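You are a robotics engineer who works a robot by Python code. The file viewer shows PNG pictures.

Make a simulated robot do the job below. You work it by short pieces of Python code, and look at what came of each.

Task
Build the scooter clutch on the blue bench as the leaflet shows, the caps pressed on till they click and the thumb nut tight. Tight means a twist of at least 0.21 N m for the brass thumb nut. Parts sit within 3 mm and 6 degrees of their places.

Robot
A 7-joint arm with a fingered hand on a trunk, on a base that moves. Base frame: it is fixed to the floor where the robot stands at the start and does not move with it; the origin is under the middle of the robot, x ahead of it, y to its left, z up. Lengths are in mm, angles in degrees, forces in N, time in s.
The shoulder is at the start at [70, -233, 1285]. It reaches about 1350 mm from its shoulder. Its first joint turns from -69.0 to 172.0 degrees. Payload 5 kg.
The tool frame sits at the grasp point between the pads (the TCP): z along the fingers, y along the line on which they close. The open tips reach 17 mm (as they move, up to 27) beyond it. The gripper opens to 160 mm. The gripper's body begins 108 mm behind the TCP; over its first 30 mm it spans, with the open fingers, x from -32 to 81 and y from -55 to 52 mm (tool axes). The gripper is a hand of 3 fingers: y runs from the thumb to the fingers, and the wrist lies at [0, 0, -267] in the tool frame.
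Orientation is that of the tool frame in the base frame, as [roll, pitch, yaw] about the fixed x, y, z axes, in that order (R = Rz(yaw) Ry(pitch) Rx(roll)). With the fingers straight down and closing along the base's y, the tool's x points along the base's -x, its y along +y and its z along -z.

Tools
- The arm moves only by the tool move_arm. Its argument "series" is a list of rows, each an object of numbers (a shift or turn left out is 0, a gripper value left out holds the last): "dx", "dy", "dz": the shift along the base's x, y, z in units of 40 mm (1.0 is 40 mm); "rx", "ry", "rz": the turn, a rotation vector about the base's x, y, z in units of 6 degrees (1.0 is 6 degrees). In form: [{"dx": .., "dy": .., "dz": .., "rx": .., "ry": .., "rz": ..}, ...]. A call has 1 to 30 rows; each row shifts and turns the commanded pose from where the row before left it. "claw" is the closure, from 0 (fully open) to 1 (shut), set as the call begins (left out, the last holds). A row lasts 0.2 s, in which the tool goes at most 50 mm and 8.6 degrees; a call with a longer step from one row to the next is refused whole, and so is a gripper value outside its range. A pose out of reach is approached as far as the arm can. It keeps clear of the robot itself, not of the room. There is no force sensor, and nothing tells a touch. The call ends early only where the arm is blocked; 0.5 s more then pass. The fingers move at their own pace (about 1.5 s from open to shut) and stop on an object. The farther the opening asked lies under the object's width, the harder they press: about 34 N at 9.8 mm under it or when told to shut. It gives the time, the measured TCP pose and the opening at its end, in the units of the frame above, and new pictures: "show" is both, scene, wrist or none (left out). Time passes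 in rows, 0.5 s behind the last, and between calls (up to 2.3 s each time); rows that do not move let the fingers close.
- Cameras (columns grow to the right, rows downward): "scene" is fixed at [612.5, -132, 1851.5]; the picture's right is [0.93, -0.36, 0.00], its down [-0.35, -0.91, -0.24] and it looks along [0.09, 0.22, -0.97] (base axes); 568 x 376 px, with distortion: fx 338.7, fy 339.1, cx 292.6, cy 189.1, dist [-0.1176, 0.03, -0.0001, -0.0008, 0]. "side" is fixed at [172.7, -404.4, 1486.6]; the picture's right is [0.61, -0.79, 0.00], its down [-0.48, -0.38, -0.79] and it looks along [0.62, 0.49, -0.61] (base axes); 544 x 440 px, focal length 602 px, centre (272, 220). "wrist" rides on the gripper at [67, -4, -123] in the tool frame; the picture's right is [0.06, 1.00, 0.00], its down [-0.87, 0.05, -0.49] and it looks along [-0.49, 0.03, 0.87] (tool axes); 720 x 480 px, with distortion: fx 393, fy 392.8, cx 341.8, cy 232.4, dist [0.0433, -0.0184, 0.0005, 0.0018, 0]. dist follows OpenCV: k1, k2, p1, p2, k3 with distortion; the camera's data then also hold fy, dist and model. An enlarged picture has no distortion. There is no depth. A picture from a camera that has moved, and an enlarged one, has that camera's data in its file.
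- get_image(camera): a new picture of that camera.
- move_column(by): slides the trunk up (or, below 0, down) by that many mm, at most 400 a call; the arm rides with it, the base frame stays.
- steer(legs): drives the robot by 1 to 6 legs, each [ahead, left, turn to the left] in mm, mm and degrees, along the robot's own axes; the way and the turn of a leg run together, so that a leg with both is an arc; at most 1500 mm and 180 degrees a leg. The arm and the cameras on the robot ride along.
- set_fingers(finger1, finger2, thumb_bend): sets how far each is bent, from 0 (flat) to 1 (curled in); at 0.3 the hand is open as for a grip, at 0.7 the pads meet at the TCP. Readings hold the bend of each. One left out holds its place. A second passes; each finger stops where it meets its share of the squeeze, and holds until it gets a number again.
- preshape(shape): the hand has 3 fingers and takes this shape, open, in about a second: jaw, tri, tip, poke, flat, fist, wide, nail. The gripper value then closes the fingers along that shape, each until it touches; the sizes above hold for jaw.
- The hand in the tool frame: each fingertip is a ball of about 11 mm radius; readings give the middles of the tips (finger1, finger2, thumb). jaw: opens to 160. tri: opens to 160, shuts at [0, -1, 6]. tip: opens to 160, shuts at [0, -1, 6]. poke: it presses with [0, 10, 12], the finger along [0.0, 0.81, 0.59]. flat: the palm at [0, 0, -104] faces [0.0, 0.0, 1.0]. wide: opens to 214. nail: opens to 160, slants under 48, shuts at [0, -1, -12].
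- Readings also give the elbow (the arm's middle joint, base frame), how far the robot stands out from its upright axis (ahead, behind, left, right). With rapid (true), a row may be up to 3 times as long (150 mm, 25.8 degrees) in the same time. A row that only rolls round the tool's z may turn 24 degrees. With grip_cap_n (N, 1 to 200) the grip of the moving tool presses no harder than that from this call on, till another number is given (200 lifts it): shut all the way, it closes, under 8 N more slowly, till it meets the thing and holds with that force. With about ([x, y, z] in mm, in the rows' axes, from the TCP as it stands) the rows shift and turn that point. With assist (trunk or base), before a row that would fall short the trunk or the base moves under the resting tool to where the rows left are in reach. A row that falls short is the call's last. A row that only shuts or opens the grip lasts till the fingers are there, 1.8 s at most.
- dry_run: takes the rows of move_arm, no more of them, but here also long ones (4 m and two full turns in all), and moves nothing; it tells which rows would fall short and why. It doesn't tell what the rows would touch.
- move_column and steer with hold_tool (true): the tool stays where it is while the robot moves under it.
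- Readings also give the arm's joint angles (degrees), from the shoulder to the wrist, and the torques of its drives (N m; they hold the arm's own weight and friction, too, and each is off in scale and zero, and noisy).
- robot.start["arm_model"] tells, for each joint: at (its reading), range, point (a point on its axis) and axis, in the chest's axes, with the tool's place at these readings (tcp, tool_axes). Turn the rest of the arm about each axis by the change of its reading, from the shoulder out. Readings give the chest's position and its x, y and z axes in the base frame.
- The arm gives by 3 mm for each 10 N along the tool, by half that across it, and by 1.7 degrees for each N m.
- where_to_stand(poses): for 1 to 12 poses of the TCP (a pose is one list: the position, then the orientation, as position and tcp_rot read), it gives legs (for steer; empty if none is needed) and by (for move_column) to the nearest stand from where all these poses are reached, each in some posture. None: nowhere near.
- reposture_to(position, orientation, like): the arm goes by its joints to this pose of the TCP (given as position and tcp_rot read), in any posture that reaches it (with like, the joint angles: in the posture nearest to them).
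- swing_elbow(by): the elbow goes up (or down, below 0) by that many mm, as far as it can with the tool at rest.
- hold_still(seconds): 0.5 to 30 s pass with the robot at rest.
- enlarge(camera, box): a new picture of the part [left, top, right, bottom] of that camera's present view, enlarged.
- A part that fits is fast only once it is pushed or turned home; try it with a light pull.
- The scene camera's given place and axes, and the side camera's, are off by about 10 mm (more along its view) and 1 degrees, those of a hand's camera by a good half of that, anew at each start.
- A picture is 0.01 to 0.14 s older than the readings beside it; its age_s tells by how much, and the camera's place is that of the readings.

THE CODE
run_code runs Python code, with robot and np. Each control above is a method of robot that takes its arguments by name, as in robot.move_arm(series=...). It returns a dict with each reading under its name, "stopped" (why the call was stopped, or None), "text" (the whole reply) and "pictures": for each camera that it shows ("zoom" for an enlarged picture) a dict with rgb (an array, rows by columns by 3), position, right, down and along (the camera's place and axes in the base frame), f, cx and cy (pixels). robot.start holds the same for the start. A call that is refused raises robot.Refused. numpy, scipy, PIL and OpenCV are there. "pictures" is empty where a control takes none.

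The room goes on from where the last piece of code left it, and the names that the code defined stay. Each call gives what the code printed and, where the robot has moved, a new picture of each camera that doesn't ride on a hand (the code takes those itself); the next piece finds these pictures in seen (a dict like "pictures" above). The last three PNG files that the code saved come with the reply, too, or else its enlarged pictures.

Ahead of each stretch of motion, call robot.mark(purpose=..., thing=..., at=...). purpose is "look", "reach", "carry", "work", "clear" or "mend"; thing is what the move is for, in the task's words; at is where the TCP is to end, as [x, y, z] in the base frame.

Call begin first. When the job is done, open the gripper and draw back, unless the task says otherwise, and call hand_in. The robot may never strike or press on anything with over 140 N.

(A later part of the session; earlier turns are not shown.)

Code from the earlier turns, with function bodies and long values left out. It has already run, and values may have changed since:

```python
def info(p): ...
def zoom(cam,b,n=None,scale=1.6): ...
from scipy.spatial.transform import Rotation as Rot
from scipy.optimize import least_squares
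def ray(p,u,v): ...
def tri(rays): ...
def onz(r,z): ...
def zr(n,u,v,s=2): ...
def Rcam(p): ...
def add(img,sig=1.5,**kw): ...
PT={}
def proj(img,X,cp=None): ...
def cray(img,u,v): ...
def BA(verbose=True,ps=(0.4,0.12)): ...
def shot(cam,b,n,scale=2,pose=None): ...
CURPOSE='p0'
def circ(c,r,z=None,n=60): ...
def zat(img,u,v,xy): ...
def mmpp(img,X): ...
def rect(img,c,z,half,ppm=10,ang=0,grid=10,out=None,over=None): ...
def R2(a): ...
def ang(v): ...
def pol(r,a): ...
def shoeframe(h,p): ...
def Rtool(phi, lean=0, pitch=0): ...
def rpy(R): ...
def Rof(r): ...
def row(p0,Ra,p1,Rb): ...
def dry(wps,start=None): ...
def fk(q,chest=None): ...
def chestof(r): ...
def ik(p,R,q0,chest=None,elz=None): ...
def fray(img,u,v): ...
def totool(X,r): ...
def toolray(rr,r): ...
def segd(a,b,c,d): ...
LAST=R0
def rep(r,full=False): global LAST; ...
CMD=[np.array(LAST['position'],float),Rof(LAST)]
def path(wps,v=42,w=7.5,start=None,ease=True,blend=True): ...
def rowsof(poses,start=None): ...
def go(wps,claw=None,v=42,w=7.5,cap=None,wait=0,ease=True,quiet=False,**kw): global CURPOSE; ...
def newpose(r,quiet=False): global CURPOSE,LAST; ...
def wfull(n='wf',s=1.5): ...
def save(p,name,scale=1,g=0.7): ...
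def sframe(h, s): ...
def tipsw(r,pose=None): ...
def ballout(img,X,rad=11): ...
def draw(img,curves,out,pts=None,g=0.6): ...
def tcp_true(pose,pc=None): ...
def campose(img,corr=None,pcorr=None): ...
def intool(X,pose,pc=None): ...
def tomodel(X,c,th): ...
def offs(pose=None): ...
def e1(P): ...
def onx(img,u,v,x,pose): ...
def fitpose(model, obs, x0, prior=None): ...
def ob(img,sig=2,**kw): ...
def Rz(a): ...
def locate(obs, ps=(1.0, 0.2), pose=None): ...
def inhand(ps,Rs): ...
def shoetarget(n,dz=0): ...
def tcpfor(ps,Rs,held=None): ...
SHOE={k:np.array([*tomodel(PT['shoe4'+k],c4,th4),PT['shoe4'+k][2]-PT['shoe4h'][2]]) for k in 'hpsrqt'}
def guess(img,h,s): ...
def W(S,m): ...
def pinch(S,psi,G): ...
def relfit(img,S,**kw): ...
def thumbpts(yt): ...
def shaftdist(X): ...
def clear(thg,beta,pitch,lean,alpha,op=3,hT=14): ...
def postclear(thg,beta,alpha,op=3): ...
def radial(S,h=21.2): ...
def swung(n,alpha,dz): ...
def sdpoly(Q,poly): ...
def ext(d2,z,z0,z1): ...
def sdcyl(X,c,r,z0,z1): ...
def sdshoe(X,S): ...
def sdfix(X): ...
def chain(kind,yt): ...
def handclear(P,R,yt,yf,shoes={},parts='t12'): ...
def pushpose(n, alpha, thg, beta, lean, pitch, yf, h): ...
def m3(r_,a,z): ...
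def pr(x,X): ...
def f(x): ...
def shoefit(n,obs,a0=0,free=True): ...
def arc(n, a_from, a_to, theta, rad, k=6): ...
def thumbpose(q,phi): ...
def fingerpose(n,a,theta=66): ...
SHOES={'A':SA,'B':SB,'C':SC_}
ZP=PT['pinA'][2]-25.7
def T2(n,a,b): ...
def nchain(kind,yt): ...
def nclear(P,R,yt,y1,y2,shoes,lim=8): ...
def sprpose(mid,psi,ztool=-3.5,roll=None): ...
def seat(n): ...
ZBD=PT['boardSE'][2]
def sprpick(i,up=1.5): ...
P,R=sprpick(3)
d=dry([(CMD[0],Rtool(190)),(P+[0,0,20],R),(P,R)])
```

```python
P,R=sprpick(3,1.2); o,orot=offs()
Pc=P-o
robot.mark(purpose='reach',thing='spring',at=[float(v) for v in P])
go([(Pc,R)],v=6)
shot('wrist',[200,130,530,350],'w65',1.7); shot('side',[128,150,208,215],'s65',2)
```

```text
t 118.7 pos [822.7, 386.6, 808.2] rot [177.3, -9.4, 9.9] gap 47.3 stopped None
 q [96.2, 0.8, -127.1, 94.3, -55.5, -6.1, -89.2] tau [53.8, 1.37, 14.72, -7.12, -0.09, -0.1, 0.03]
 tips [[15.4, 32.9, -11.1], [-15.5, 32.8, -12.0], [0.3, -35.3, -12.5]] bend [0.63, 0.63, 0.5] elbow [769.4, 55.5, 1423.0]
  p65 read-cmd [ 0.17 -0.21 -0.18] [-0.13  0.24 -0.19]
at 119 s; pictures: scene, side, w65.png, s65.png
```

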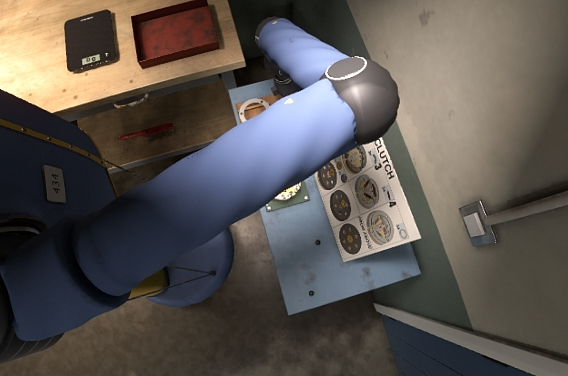

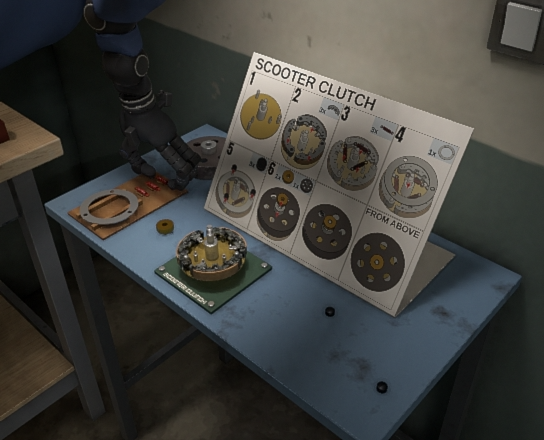

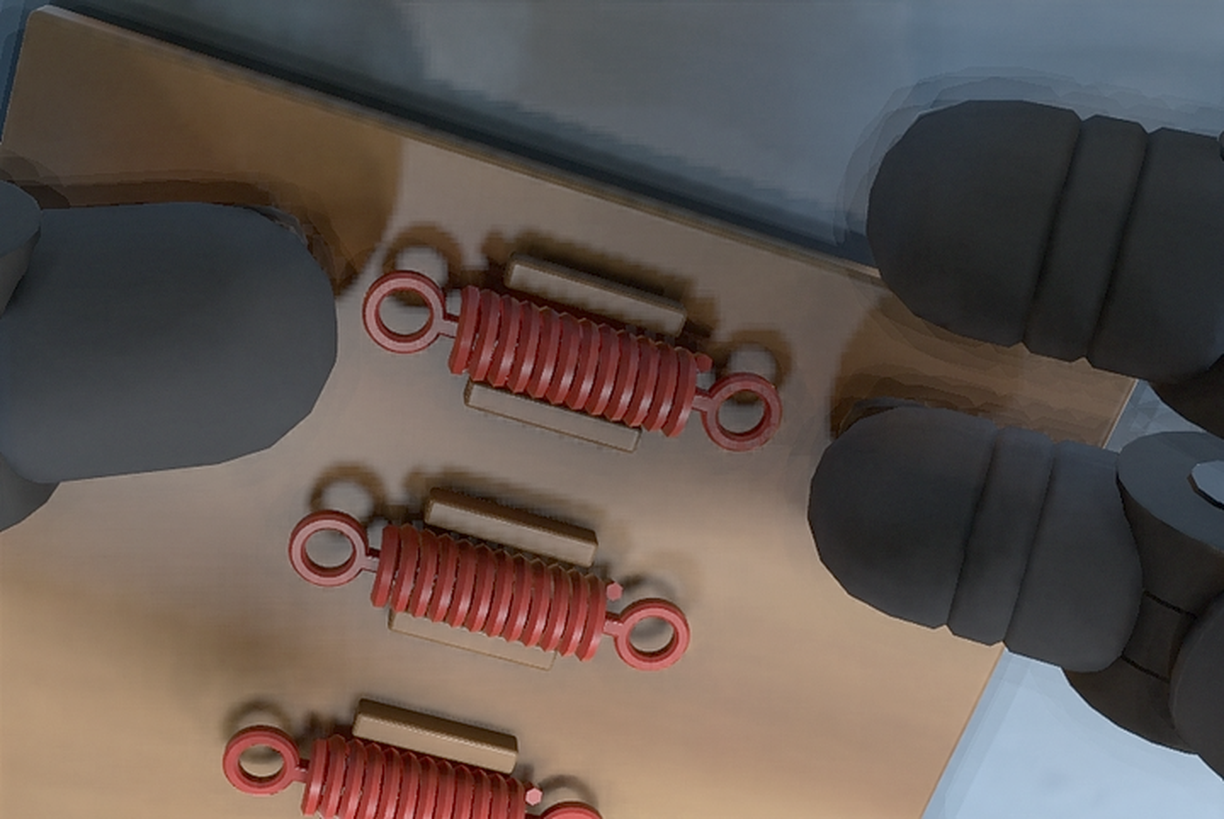

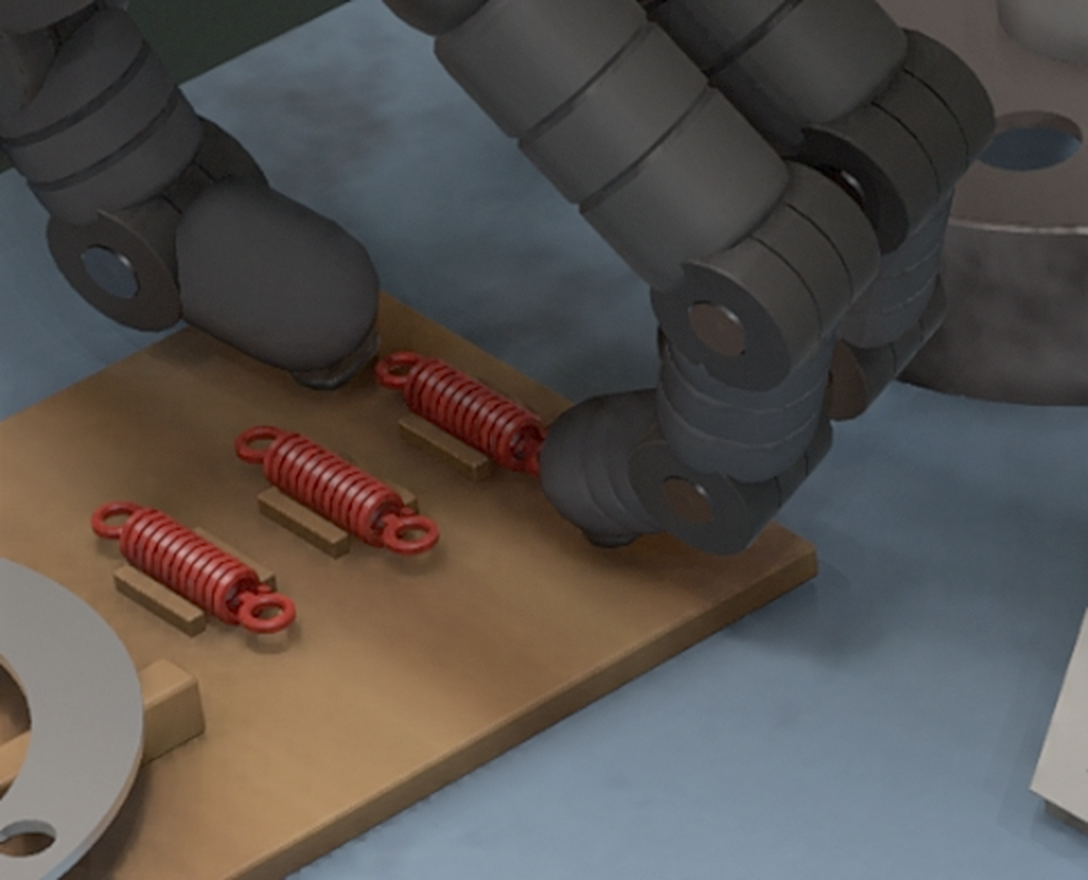

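```python
locate(ob('w65',2,spr3a=(405,311),spr3b=(742,411),spr2a=(328,547),spr2b=(652,633),spr1a=(261,760)))
for k in ['spr3a','spr3b']: print(k,intool(PT[k],CURPOSE))
p,Rr=tcp_true(CURPOSE)
def cam_draw(im,pts,name):
    from PIL import Image,ImageDraw
    return None
for nm,c in [('thumb',[0,-34.8,-13]),('f2',[-15.5,32.8,-12]),('f1',[15.4,32.9,-11.1])]:
    X=p+Rr@np.array(c); print(nm,X,proj('w65',X),proj('s65',X))
```

```text
locate [ 0.72  0.3   0.09 -0.01  0.03  0.04] res [-0.56 -0.75 -0.06 -0.04  0.54  0.2  -0.11  0.38  0.2   0.09]
true-cmd (array([ 0.89,  0.09, -0.09]), array([-0.14,  0.27, -0.15]))
spr3a [ -2.43 -16.55  -4.54]
spr3b [-11.36  17.15  -4.53]
thumb [815.49 421.43 819.48] [192.51 315.02] [297.66 289.07]
f2 [811.74 352.17 819.13] [907.16 496.57] [609.69 461.2 ]
f1 [841.94 357.32 823.27] [976.22 194.11] [728.4  332.47]
at 119 s; pictures: none, as the robot has not moved
```

```python
go([],claw=1,wait=1,cap=5)
shot('wrist',[200,130,530,350],'w66',1.7); shot('side',[128,150,208,215],'s66',2)
```

```text
t 120.0 pos [822.7, 386.6, 808.2] rot [177.3, -9.4, 9.9] gap 27.2 stopped None
 q [96.2, 0.8, -127.1, 94.3, -55.5, -6.1, -89.2] tau [54.02, 0.66, 15.14, -6.85, -0.03, -0.04, 0.04]
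 tips [[15.5, 15.8, -12.1], [-14.7, 27.4, -11.9], [-0.2, -30.1, -12.4]] bend [0.72, 0.67, 0.5] elbow [769.4, 55.5, 1423.0]
  p66 read-cmd [ 0.17 -0.21 -0.18] [-0.13  0.24 -0.19]
at 121 s; pictures: scene, side, w66.png, s66.png
```

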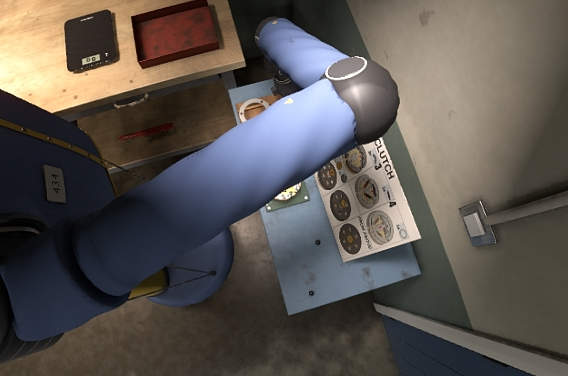

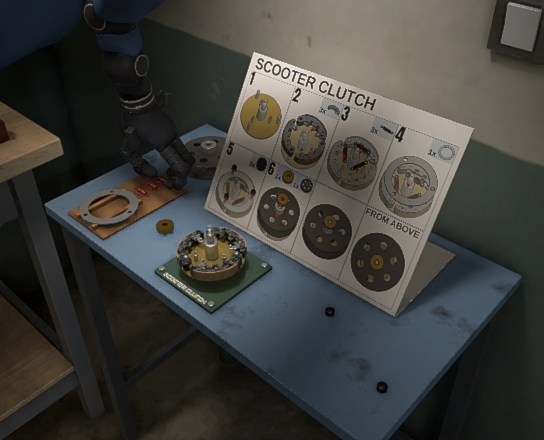

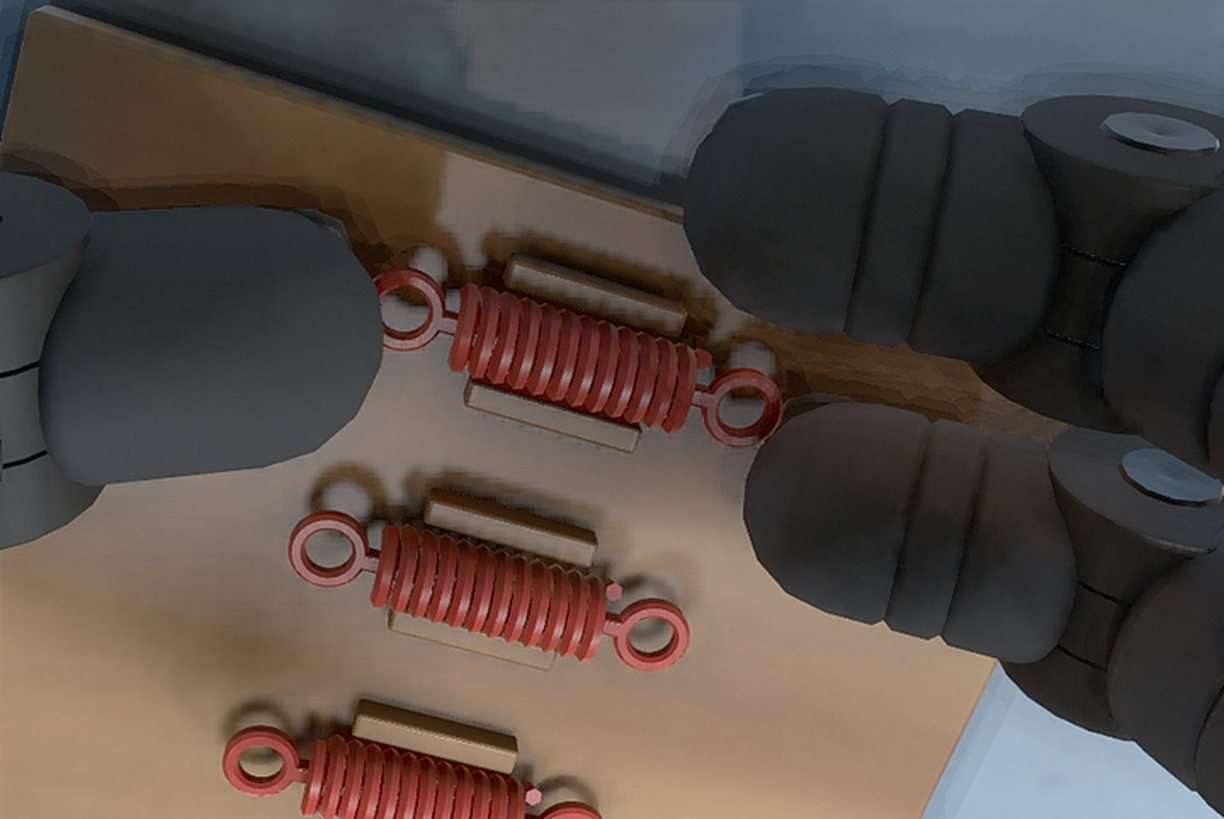

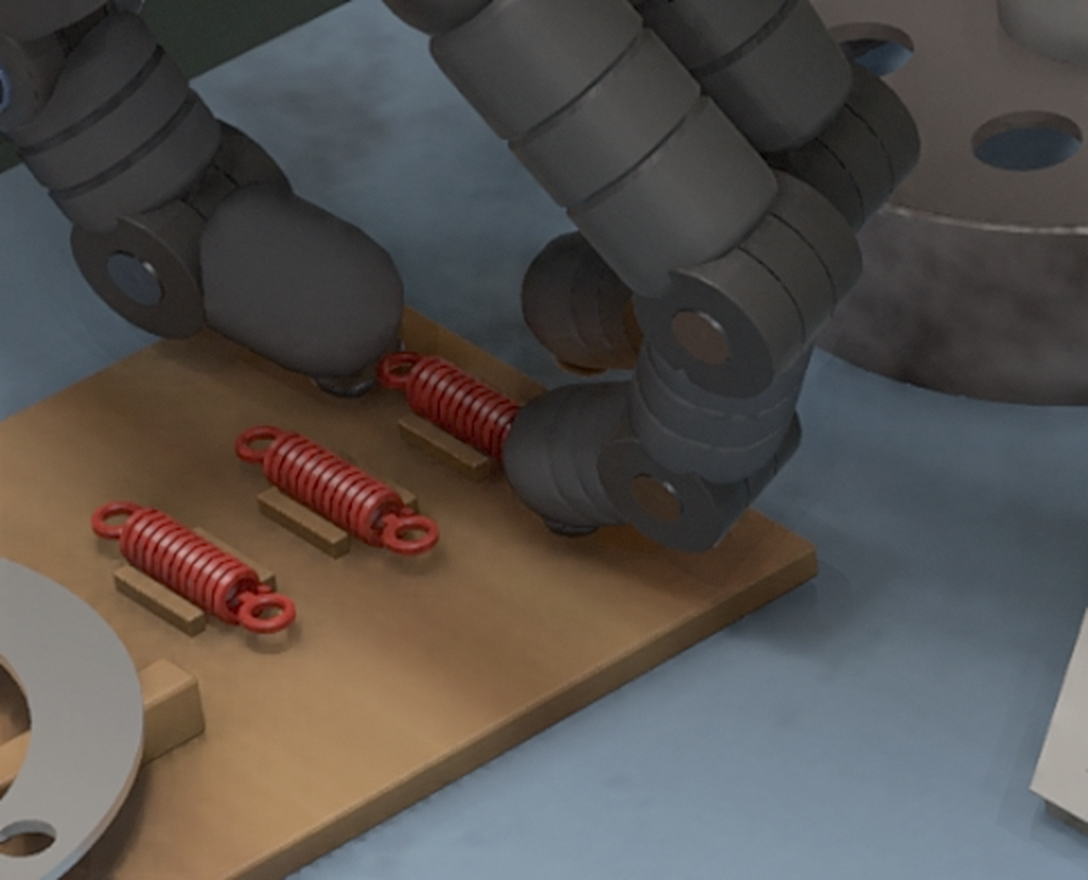

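```python
robot.mark(purpose='carry',thing='spring',at=[float(v) for v in CMD[0]+[0,0,9]])
go([(CMD[0]+[0,0,3],CMD[1]),(CMD[0]+[0,0,9],CMD[1])],v=2.5,ease=False)
shot('wrist',[200,130,530,350],'w67',1.7); shot('side',[128,150,208,215],'s67',2)
```

```text
t 121.8 pos [820.9, 386.3, 817.2] rot [177.3, -9.5, 9.9] gap 17.7 stopped None
 q [96.8, 1.0, -126.7, 94.8, -55.8, -5.7, -89.0] tau [54.3, 1.2, 14.8, -6.53, -0.13, 0.12, 0.09]
 tips [[14.7, 6.1, -12.6], [-15.2, 26.7, -11.4], [0.5, -24.7, -14.0]] bend [0.76, 0.66, 0.54] elbow [774.5, 48.4, 1429.1]
  p67 read-cmd [-1.63 -0.51 -0.18] [-0.11  0.14 -0.19]
at 122 s; pictures: scene, side, w67.png, s67.png
```

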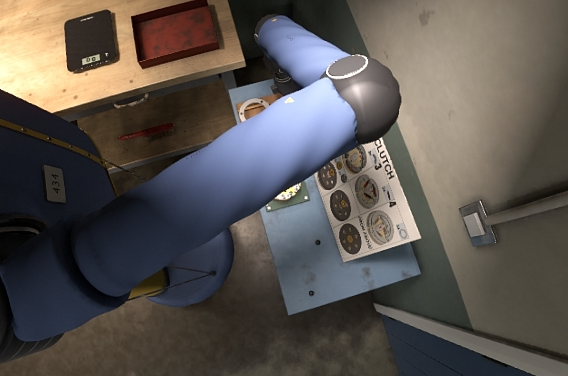

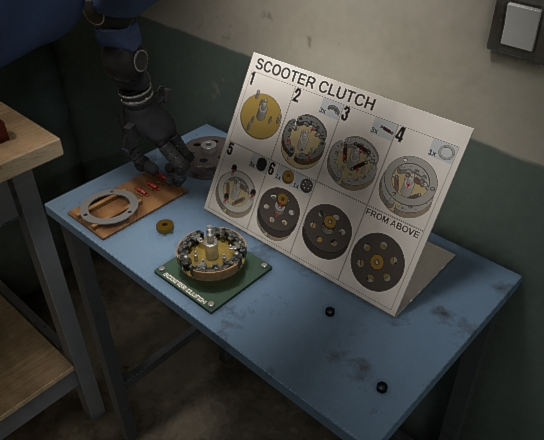

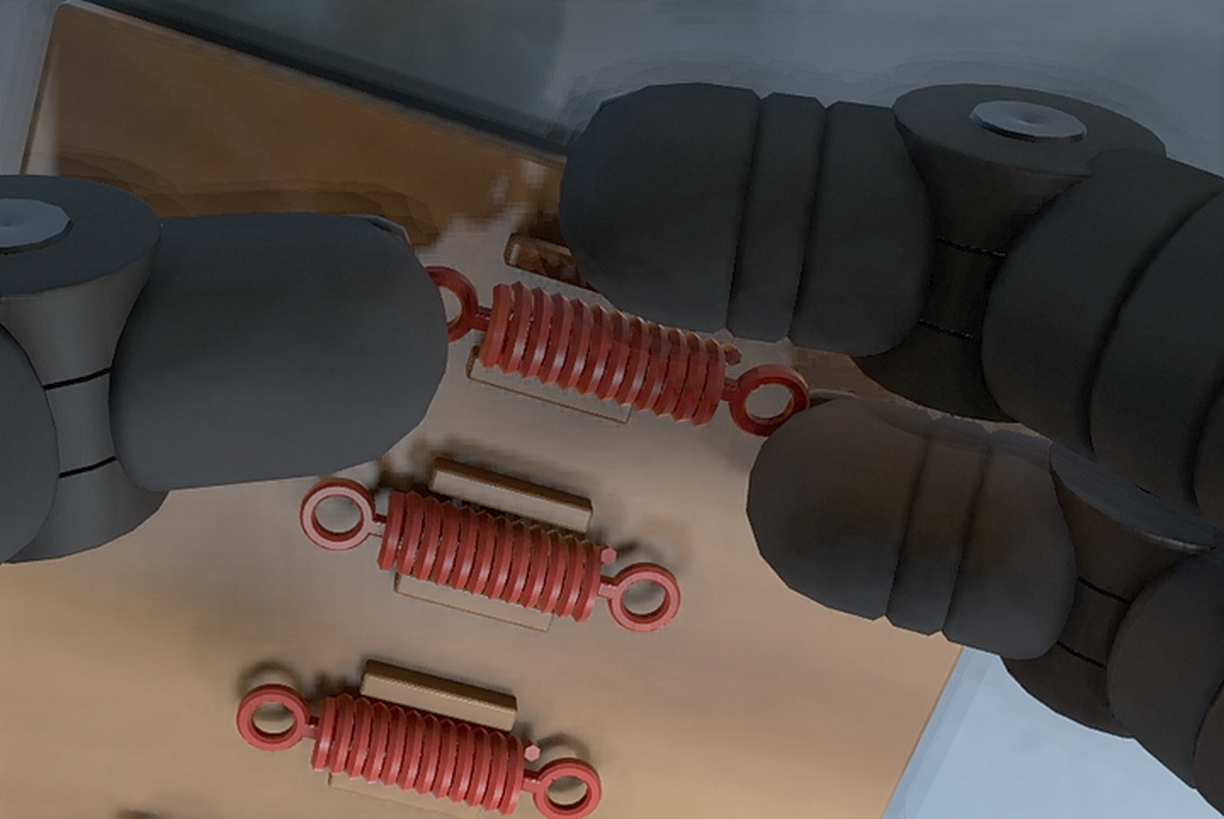

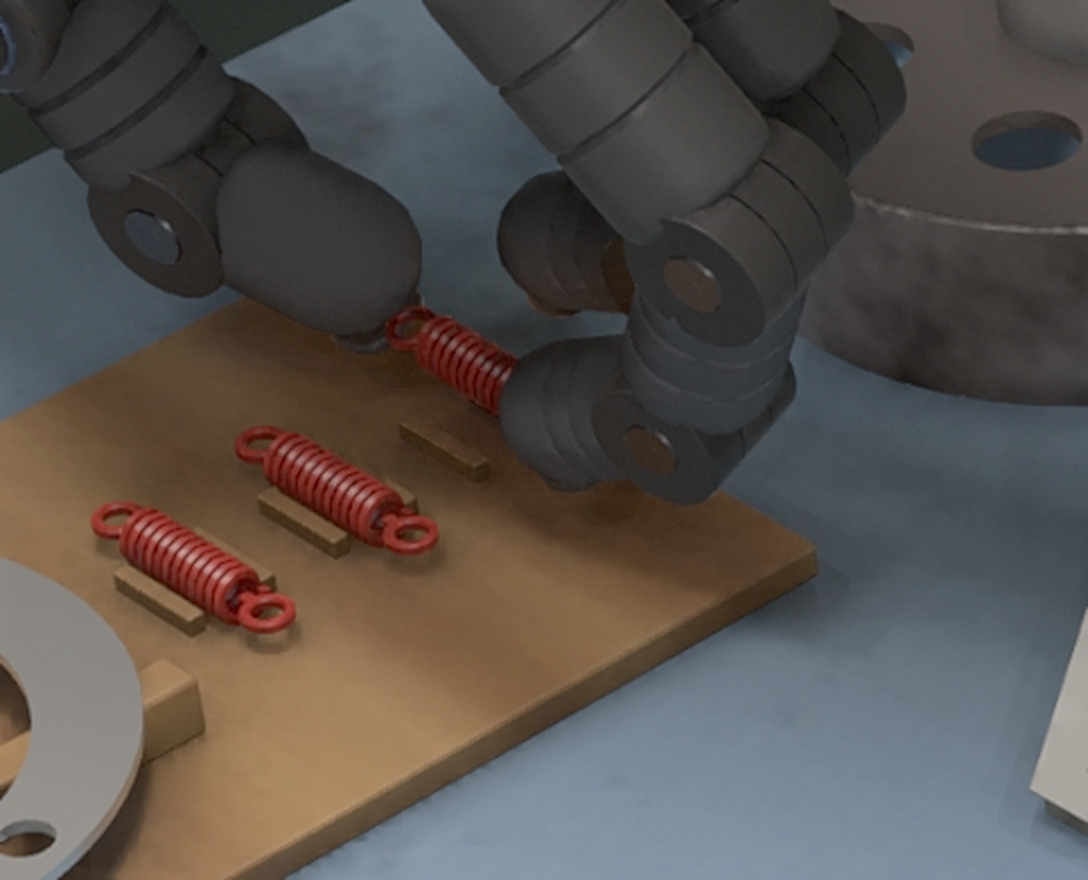

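```python
shot('wrist',[295,180,435,260],'w67b',1.7); shot('side',[148,163,183,190],'s67b',2)
r=robot.get_image(camera='side'); print(r.get('fingertips'), r.get('finger_gap'))
```

```text
None None
at 122 s; pictures: w67b.png, s67b.png
```

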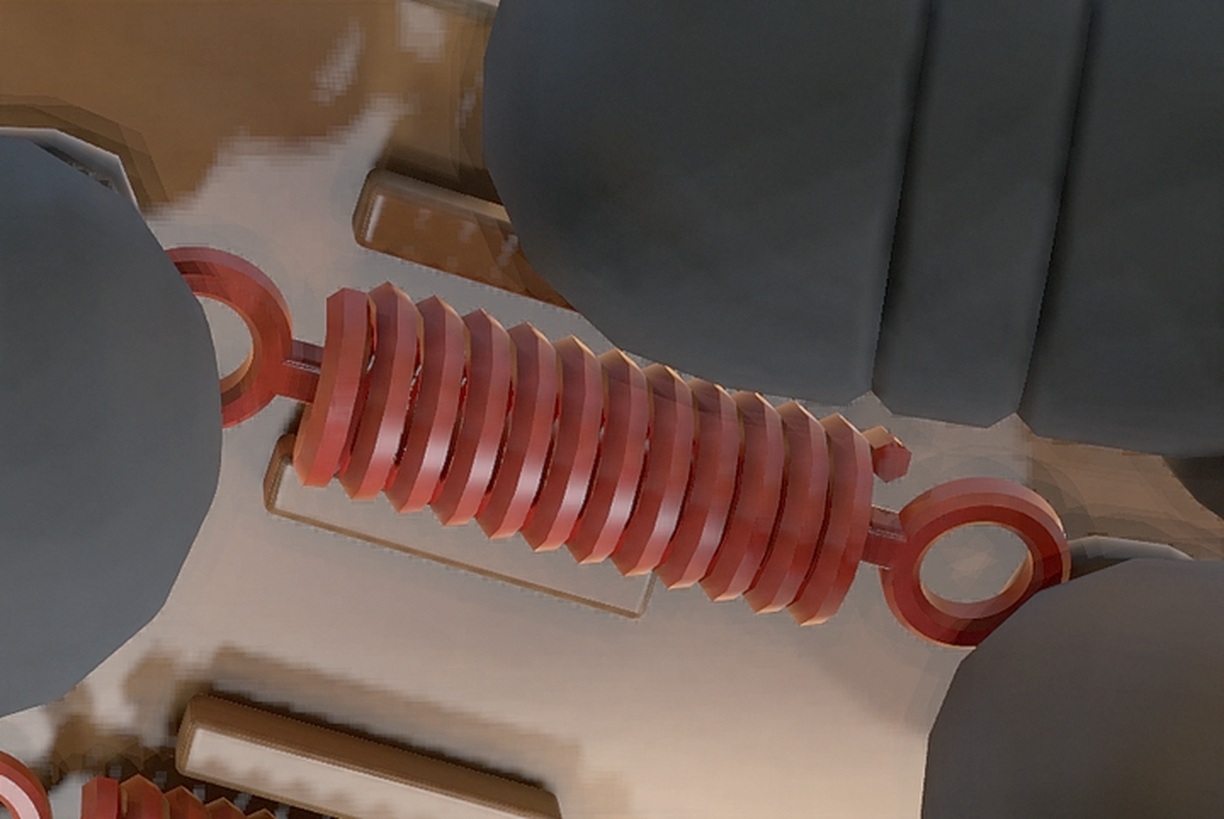

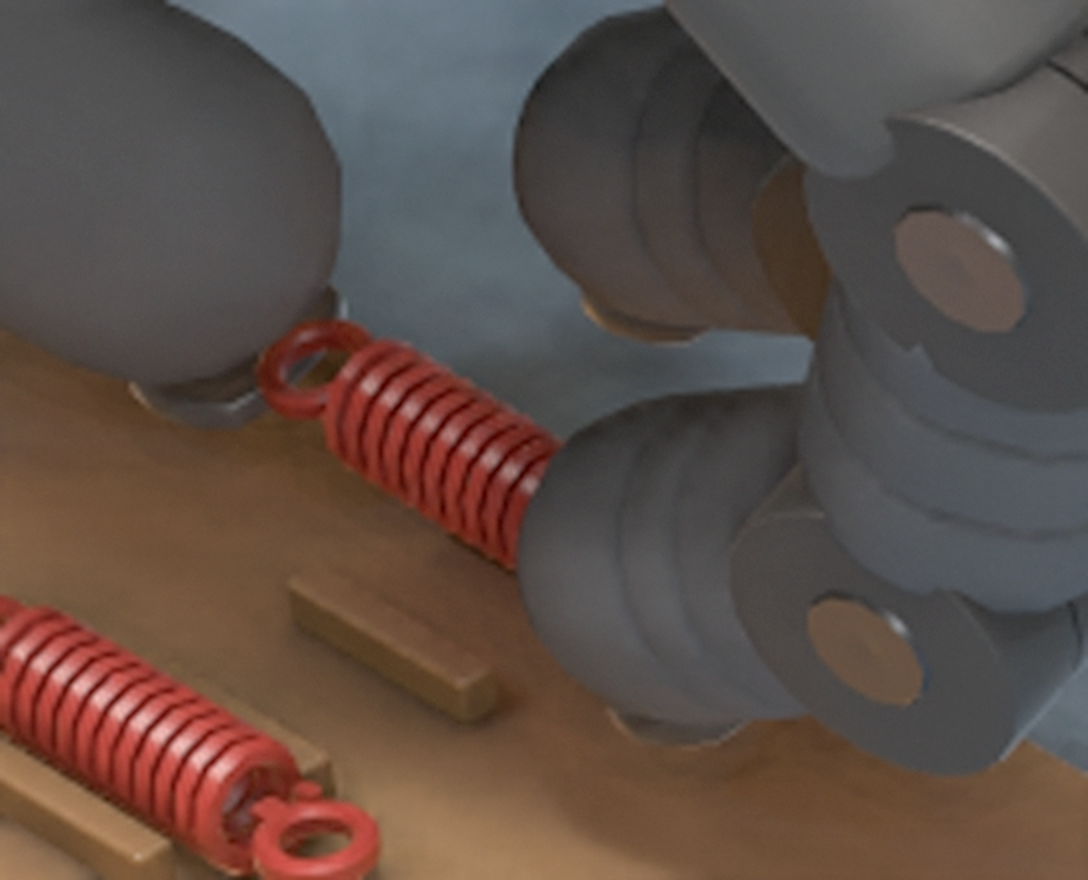

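```python
locate(ob('w67',2,spr2a=(338,514),spr2b=(644,597),spr1a=(273,718),spr1b=(566,789)))
print('side check',proj('s67b',PT['spr2b']),'obs (316,836)')
LS=34.85
def sprfit(wa,wb,sa=None,sb=None,sline=None,x0=None,soff=(0,0),wi=None,si=None):
    def f(x):
        a,b=x[:3],x[3:]; r=[(np.linalg.norm(a-b)-LS)/0.1]
        if wa is not None: r+=list((proj(wi,a)-wa)/4)
        if wb is not None: r+=list((proj(wi,b)-wb)/3)
        if sa is not None: r+=list((proj(si,a)+soff-sa)/4)
        if sb is not None: r+=list((proj(si,b)+soff-sb)/4)
        if sline is not None:
            A,B=proj(si,a)+soff,proj(si,b)+soff; d=(B-A)/np.linalg.norm(B-A); n=np.array([-d[1],d[0]])
            r+=[(np.array(q)-A)@n/4 for q in sline]
        r+=list((x-x0)/5)
        return np.array(r)
    s=least_squares(f,x0); print('res',s.fun[:-6]); return s.x[:3],s.x[3:]
soff=np.array([316,836])-proj('s67b',PT['spr2b'])+[0,-8]
x0=np.r_[PT['spr3a']+[0,0,8],PT['spr3b']+[0,0,8]]
a,b=sprfit((195,338),(975,563),sa=(316,369),sline=[(367,400),(537,506)],x0=x0,soff=soff,wi='w67b',si='s67b')
print(a,b,intool(a,CURPOSE),intool(b,CURPOSE),soff)
def sprcurves(a,b,n):
    u=(b-a)/np.linalg.norm(b-a); n=n-u*(n@u); n/=np.linalg.norm(n); v=np.cross(n,u); t=np.linspace(0,2*np.pi,40)[:,None]
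    cs=[c+3.45*(u*np.cos(t)+v*np.sin(t)) for c in (a,b)]
    m=(a+b)/2
    cs+=[m+u*s+4.5*(n*np.cos(t)+v*np.sin(t)) for s in (-11.5,11.5)]
    return cs
p,Rr=tcp_true(CURPOSE)
draw('w67b',sprcurves(a,b,-Rr[:,2]),'o1.png'); draw('s67b',sprcurves(a,b,-Rr[:,2]),'o2.png')
```

```text
locate [ 1.46 -0.14 -0.72 -0.03 -0.03 -0.02] res [-0.03 -0.17 -0.23  0.19  0.04 -0.5   0.31  0.18]
true-cmd (array([-0.17, -0.65, -0.9 ]), array([-0.14,  0.11, -0.22]))
side check [316.37 843.29] obs (316,836)
res [ 0.45  0.26  0.46 -0.64 -0.03  0.6   0.42  0.02  0.82]
[818.34 400.25 818.26] [815.54 365.47 817.59] [ -1.23 -14.45  -2.7 ] [-9.95 19.32 -1.87] [ -0.37 -15.29]
at 122 s; pictures: o1.png, o2.png
```

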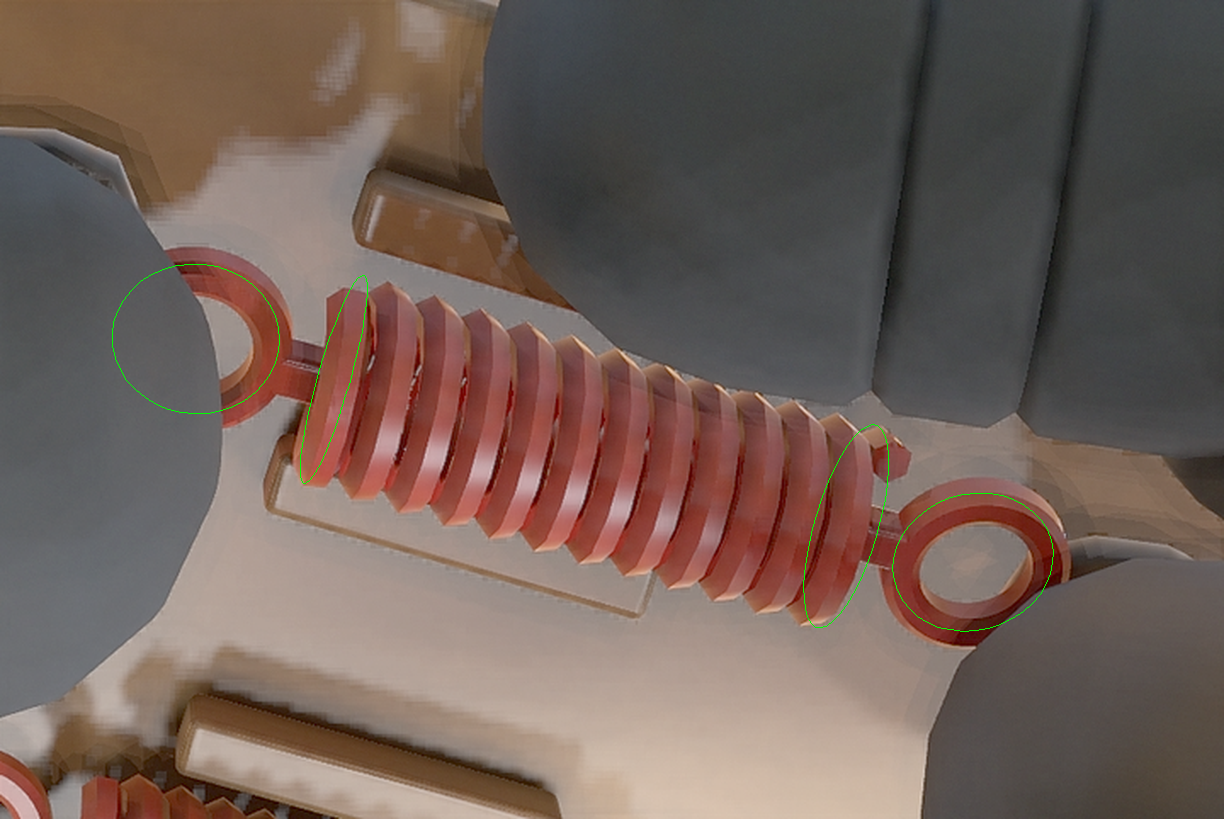

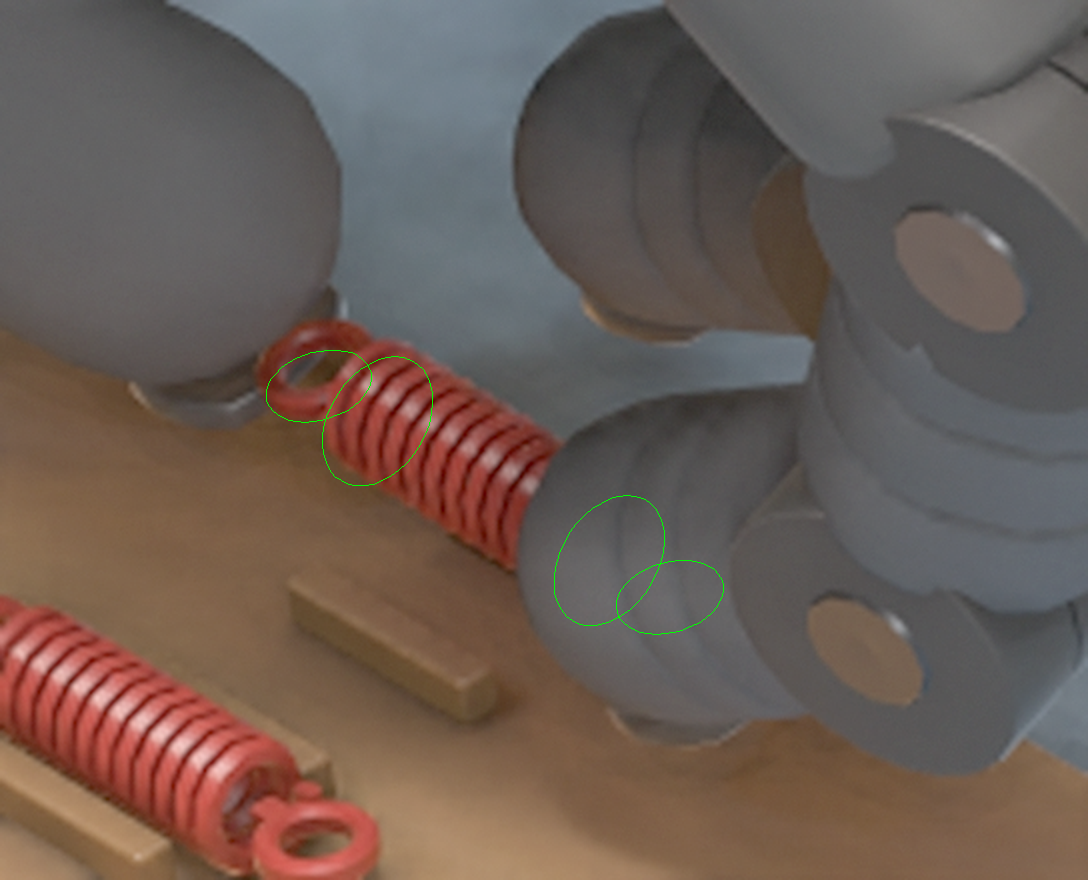

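```python
a,b=sprfit((195,338),(975,563),sa=(316,369),sline=[(367,400),(537,506)],x0=x0,soff=np.array([0,-3]),wi='w67b',si='s67b')
HA,HB=intool(a,CURPOSE),intool(b,CURPOSE); print(HA,HB)
def sprplace(n,HA,HB,h,roll=10,pitch=0):
    # tool pose that puts the eyes over post and tab pin, eye plane h over the plate
    S=SHOES[n]; t=S[0]+S[1]@SHOE['p']; q=PT['post'+n]; mid=(t+q)/2; psi=ang(t-q)
    u=np.array([*pol(1,psi),0]); v=np.array([-u[1],u[0],0])
    d=(HB-HA)/np.linalg.norm(HB-HA); zt=np.array([0,0,1.]); zt=zt-d*(zt@d); zt/=np.linalg.norm(zt)
    T=np.c_[d,np.cross(zt,d),zt]; dn=np.array([0,0,-1.]); Wd=np.c_[u,np.cross(dn,u),dn]
    R=Rot.from_rotvec(v*np.radians(pitch)).as_matrix()@Rot.from_rotvec(u*np.radians(roll)).as_matrix()@Wd@T.T
    m=np.array([mid[0],mid[1],ZP+h])
    return m-R@((HA+HB)/2),R
for n in 'ABC':
    S=SHOES[n]; print(n,'tab',S[0]+S[1]@SHOE['p'],'post',PT['post'+n])
    for h in (20.5,19.5,18.5):
      for roll in (10,5):
        P,R=sprplace(n,HA,HB,h,roll)
        print(' ',h,roll,nclear(P,R,-24.7,6.1,26.7,SHOES,3), 'open',nclear(P,R,-29,20,31,SHOES,2))
shot('side',[172,218,252,288],'sc67',2)
```

```text
res [ 0.24 -0.07  0.39 -0.36 -0.01  0.68  0.29  0.05  0.46]
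[ -0.83 -14.49  -3.46] [-9.65 19.24 -2.39]
A tab [694.   162.88 854.46] post [663.89 147.09 853.99]
  20.5 10 {'t': {'post': 1.7, 'pin': 0.2, 'shoeA': 1.8, 'shoeB': 2.1}, '1': {'shoeA': 2.3}, '2': {'pin': -0.4, 'shoeA': -0.3}} open {'t': {'pin': -0.2, 'shoeA': 0.6, 'shoeB': 1.6}, '1': {}, '2': {'pin': -1.3}}
  20.5 5 {'t': {'post': 1.8, 'pin': -0.4, 'shoeA': 1.5}, '1': {'shoeA': 1.2}, '2': {'pin': 0.4, 'shoeA': -0.4}} open {'t': {'pin': -0.7, 'shoeA': 0.2}, '1': {'shoeA': 1.7}, '2': {'pin': -0.6}}
  19.5 10 {'t': {'post': 1.1, 'pin': -0.1, 'shoeA': 1.0, 'shoeB': 1.1}, '1': {'shoeA': 1.4}, '2': {'pin': -1.2, 'shoeA': -0.3}} open {'t': {'pin': -0.4, 'shoeA': -0.4, 'shoeB': 0.6}, '1': {}, '2': {'pin': -2.1, 'shoeC': 1.8}}
  19.5 5 {'t': {'post': 1.1, 'pin': -0.8, 'shoeA': 0.7, 'shoeB': 2.3}, '1': {'shoeA': 0.2}, '2': {'pin': -0.4, 'shoeA': -0.4}} open {'t': {'pin': -1.0, 'shoeA': -0.3, 'shoeB': 1.2}, '1': {'shoeA': 0.7}, '2': {'pin': -1.3}}
  18.5 10 {'t': {'post': 0.4, 'pin': -0.3, 'shoeA': -0.0, 'shoeB': 0.1}, '1': {'shoeA': 0.6}, '2': {'pin': -1.9, 'shoeA': -0.3, 'shoeC': 2.1}} open {'t': {'pin': -0.6, 'shoeA': -0.9, 'shoeB': -0.4}, '1': {'shoeA': 1.2}, '2': {'pin': -2.8, 'shoeA': 1.9, 'shoeC': 0.9}}
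  18.5 5 {'t': {'post': 0.4, 'pin': -1.1, 'shoeA': -0.3, 'shoeB': 1.3}, '1': {'shoeA': -0.8}, '2': {'pin': -1.1, 'shoeA': -0.4, 'shoeC': 2.6}} open {'t': {'pin': -1.2, 'shoeA': -1.2, 'shoeB': 0.2}, '1': {'shoeA': -0.3}, '2': {'pin': -1.9, 'shoeA': 1.7, 'shoeC': 1.3}}
B tab [657.84 124.42 854.2 ] post [687.27 106.61 854.04]
  20.5 10 {'t': {'post': 1.6, 'pin': 0.7, 'shoeB': 1.9, 'shoeC': 1.9}, '1': {'shoeB': 2.4}, '2': {'pin': -0.0, 'shoeB': -0.5}} open {'t': {'pin': 0.3, 'shoeB': 0.7, 'shoeC': 1.5}, '1': {}, '2': {'pin': -0.9}}
  20.5 5 {'t': {'post': 1.6, 'pin': 0.1, 'shoeB': 1.6}, '1': {'shoeB': 1.3}, '2': {'pin': 0.8, 'shoeB': -0.5}} open {'t': {'pin': -0.3, 'shoeB': 0.4}, '1': {'shoeB': 1.8}, '2': {'pin': -0.1}}
  19.5 10 {'t': {'post': 0.9, 'pin': 0.4, 'shoeB': 1.1, 'shoeC': 0.9}, '1': {'shoeB': 1.5}, '2': {'pin': -0.8, 'shoeB': -0.5}} open {'t': {'pin': 0.1, 'shoeB': -0.2, 'shoeC': 0.5}, '1': {}, '2': {'pin': -1.6, 'shoeA': 1.9}}
  19.5 5 {'t': {'post': 0.9, 'pin': -0.3, 'shoeB': 0.8, 'shoeC': 2.2}, '1': {'shoeB': 0.3}, '2': {'pin': 0.1, 'shoeB': -0.5}} open {'t': {'pin': -0.5, 'shoeB': -0.2, 'shoeC': 1.1}, '1': {'shoeB': 0.8}, '2': {'pin': -0.7}}
  18.5 10 {'t': {'post': 0.3, 'pin': 0.1, 'shoeB': 0.1, 'shoeC': -0.1}, '1': {'shoeB': 0.7}, '2': {'pin': -1.5, 'shoeA': 2.2, 'shoeB': -0.5}} open {'t': {'pin': -0.1, 'shoeB': -0.8, 'shoeC': -0.5}, '1': {'shoeB': 1.3}, '2': {'pin': -2.2, 'shoeA': 1.0}}
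  18.5 5 {'t': {'post': 0.3, 'pin': -0.6, 'shoeB': -0.2, 'shoeC': 1.2}, '1': {'shoeB': -0.7}, '2': {'pin': -0.6, 'shoeA': 2.7, 'shoeB': -0.5}} open {'t': {'pin': -0.7, 'shoeB': -1.1, 'shoeC': 0.2}, '1': {'shoeB': -0.2}, '2': {'pin': -1.4, 'shoeA': 1.5, 'shoeB': 1.8}}
C tab [710.44 112.68 854.41] post [710.62 147.02 854.01]
  20.5 10 {'t': {'post': 1.6, 'pin': 0.8, 'shoeA': 2.0, 'shoeC': 1.9}, '1': {'shoeC': 2.3}, '2': {'pin': 0.5, 'shoeC': -0.4}} open {'t': {'pin': 0.5, 'shoeA': 1.4, 'shoeC': 0.6}, '1': {}, '2': {'pin': -0.2}}
  20.5 5 {'t': {'post': 1.6, 'pin': 0.2, 'shoeC': 1.6}, '1': {'shoeC': 1.1}, '2': {'pin': 1.4, 'shoeC': -0.5}} open {'t': {'pin': -0.1, 'shoeA': 2.0, 'shoeC': 0.3}, '1': {'shoeC': 1.6}, '2': {'pin': 0.6}}
  19.5 10 {'t': {'post': 0.9, 'pin': 0.5, 'shoeA': 1.0, 'shoeC': 0.9}, '1': {'shoeC': 1.4}, '2': {'pin': -0.2, 'shoeC': -0.4}} open {'t': {'pin': 0.2, 'shoeA': 0.5, 'shoeC': -0.1}, '1': {}, '2': {'pin': -0.9}}
  19.5 5 {'t': {'post': 1.0, 'pin': -0.2, 'shoeA': 2.1, 'shoeC': 0.6}, '1': {'shoeC': 0.1}, '2': {'pin': 0.7, 'shoeC': -0.5}} open {'t': {'pin': -0.4, 'shoeA': 1.0, 'shoeC': -0.3}, '1': {'shoeC': 0.6}, '2': {'pin': -0.0}}
  18.5 10 {'t': {'post': 0.3, 'pin': 0.3, 'shoeA': 0.0, 'shoeC': -0.0}, '1': {'shoeC': 0.5}, '2': {'pin': -0.9, 'shoeB': 2.4, 'shoeC': -0.4}} open {'t': {'pin': 0.1, 'shoeA': -0.5, 'shoeC': -0.9}, '1': {'shoeC': 1.1}, '2': {'pin': -1.5, 'shoeB': 1.3, 'shoeC': 1.8}}
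  18.5 5 {'t': {'post': 0.3, 'pin': -0.5, 'shoeA': 1.1, 'shoeC': -0.2}, '1': {'shoeC': -0.9}, '2': {'pin': 0.1, 'shoeB': 3.0, 'shoeC': -0.5}} open {'t': {'pin': -0.6, 'shoeA': 0.1, 'shoeC': -0.8}, '1': {'shoeC': -0.4}, '2': {'pin': -0.6, 'shoeB': 1.8, 'shoeC': 1.6}}
at 122 s; pictures: sc67.png
```

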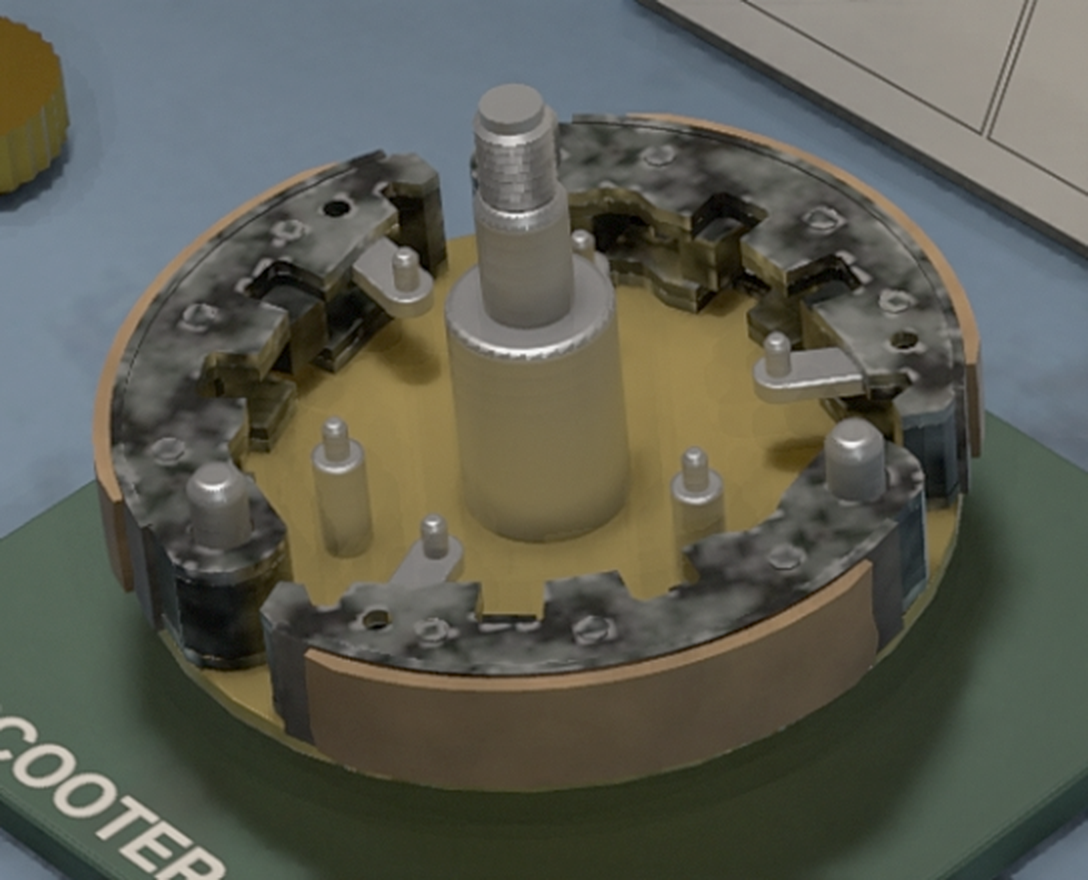

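```python
P,R=sprplace('C',HA,HB,29.5,10)
print(P,rpy(R))
wps=[(CMD[0]+[-4,-2,22],CMD[1]),(np.array([775,335,888.]),CMD[1]),(np.array([P[0]+10,P[1]+45,900]),R),(P+[3,6,20],R),(P,R)]
for p_,R_ in path(wps,30,7.5):
    c=nclear(p_,R_,-24.7,6.1,26.7,SHOES,7); 
    if any(c.values()): print(p_,c)
robot.mark(purpose='carry',thing='spring',at=[float(v) for v in P])
go(wps,v=30)
shot('wrist',[200,130,530,350],'w68',1.7); shot('side',[172,218,252,288],'s68',2)
```

```text
[715.48 133.35 861.31] [175.75  -9.23  14.55]
[715.48 133.35 861.31] {'t': {'post': 6.1, 'pin': 5.4}, '1': {}, '2': {'shoeC': 6.7}}
t 124.8 pos [714.6, 133.5, 860.8] rot [175.8, -9.1, 14.6] gap 16.5 stopped None
 q [99.3, 26.5, -127.0, 126.0, -62.2, -21.0, -91.9] tau [47.01, -1.44, 13.93, -2.69, -0.17, -0.01, 0.04]
 tips [[14.7, 6.1, -12.6], [-15.2, 26.7, -11.4], [0.1, -23.8, -11.5]] bend [0.76, 0.66, 0.54] elbow [757.5, -195.4, 1443.1]
  p68 read-cmd [-0.88  0.15 -0.51] [0.01 0.14 0.06]
at 125 s; pictures: scene, side, w68.png, s68.png
```

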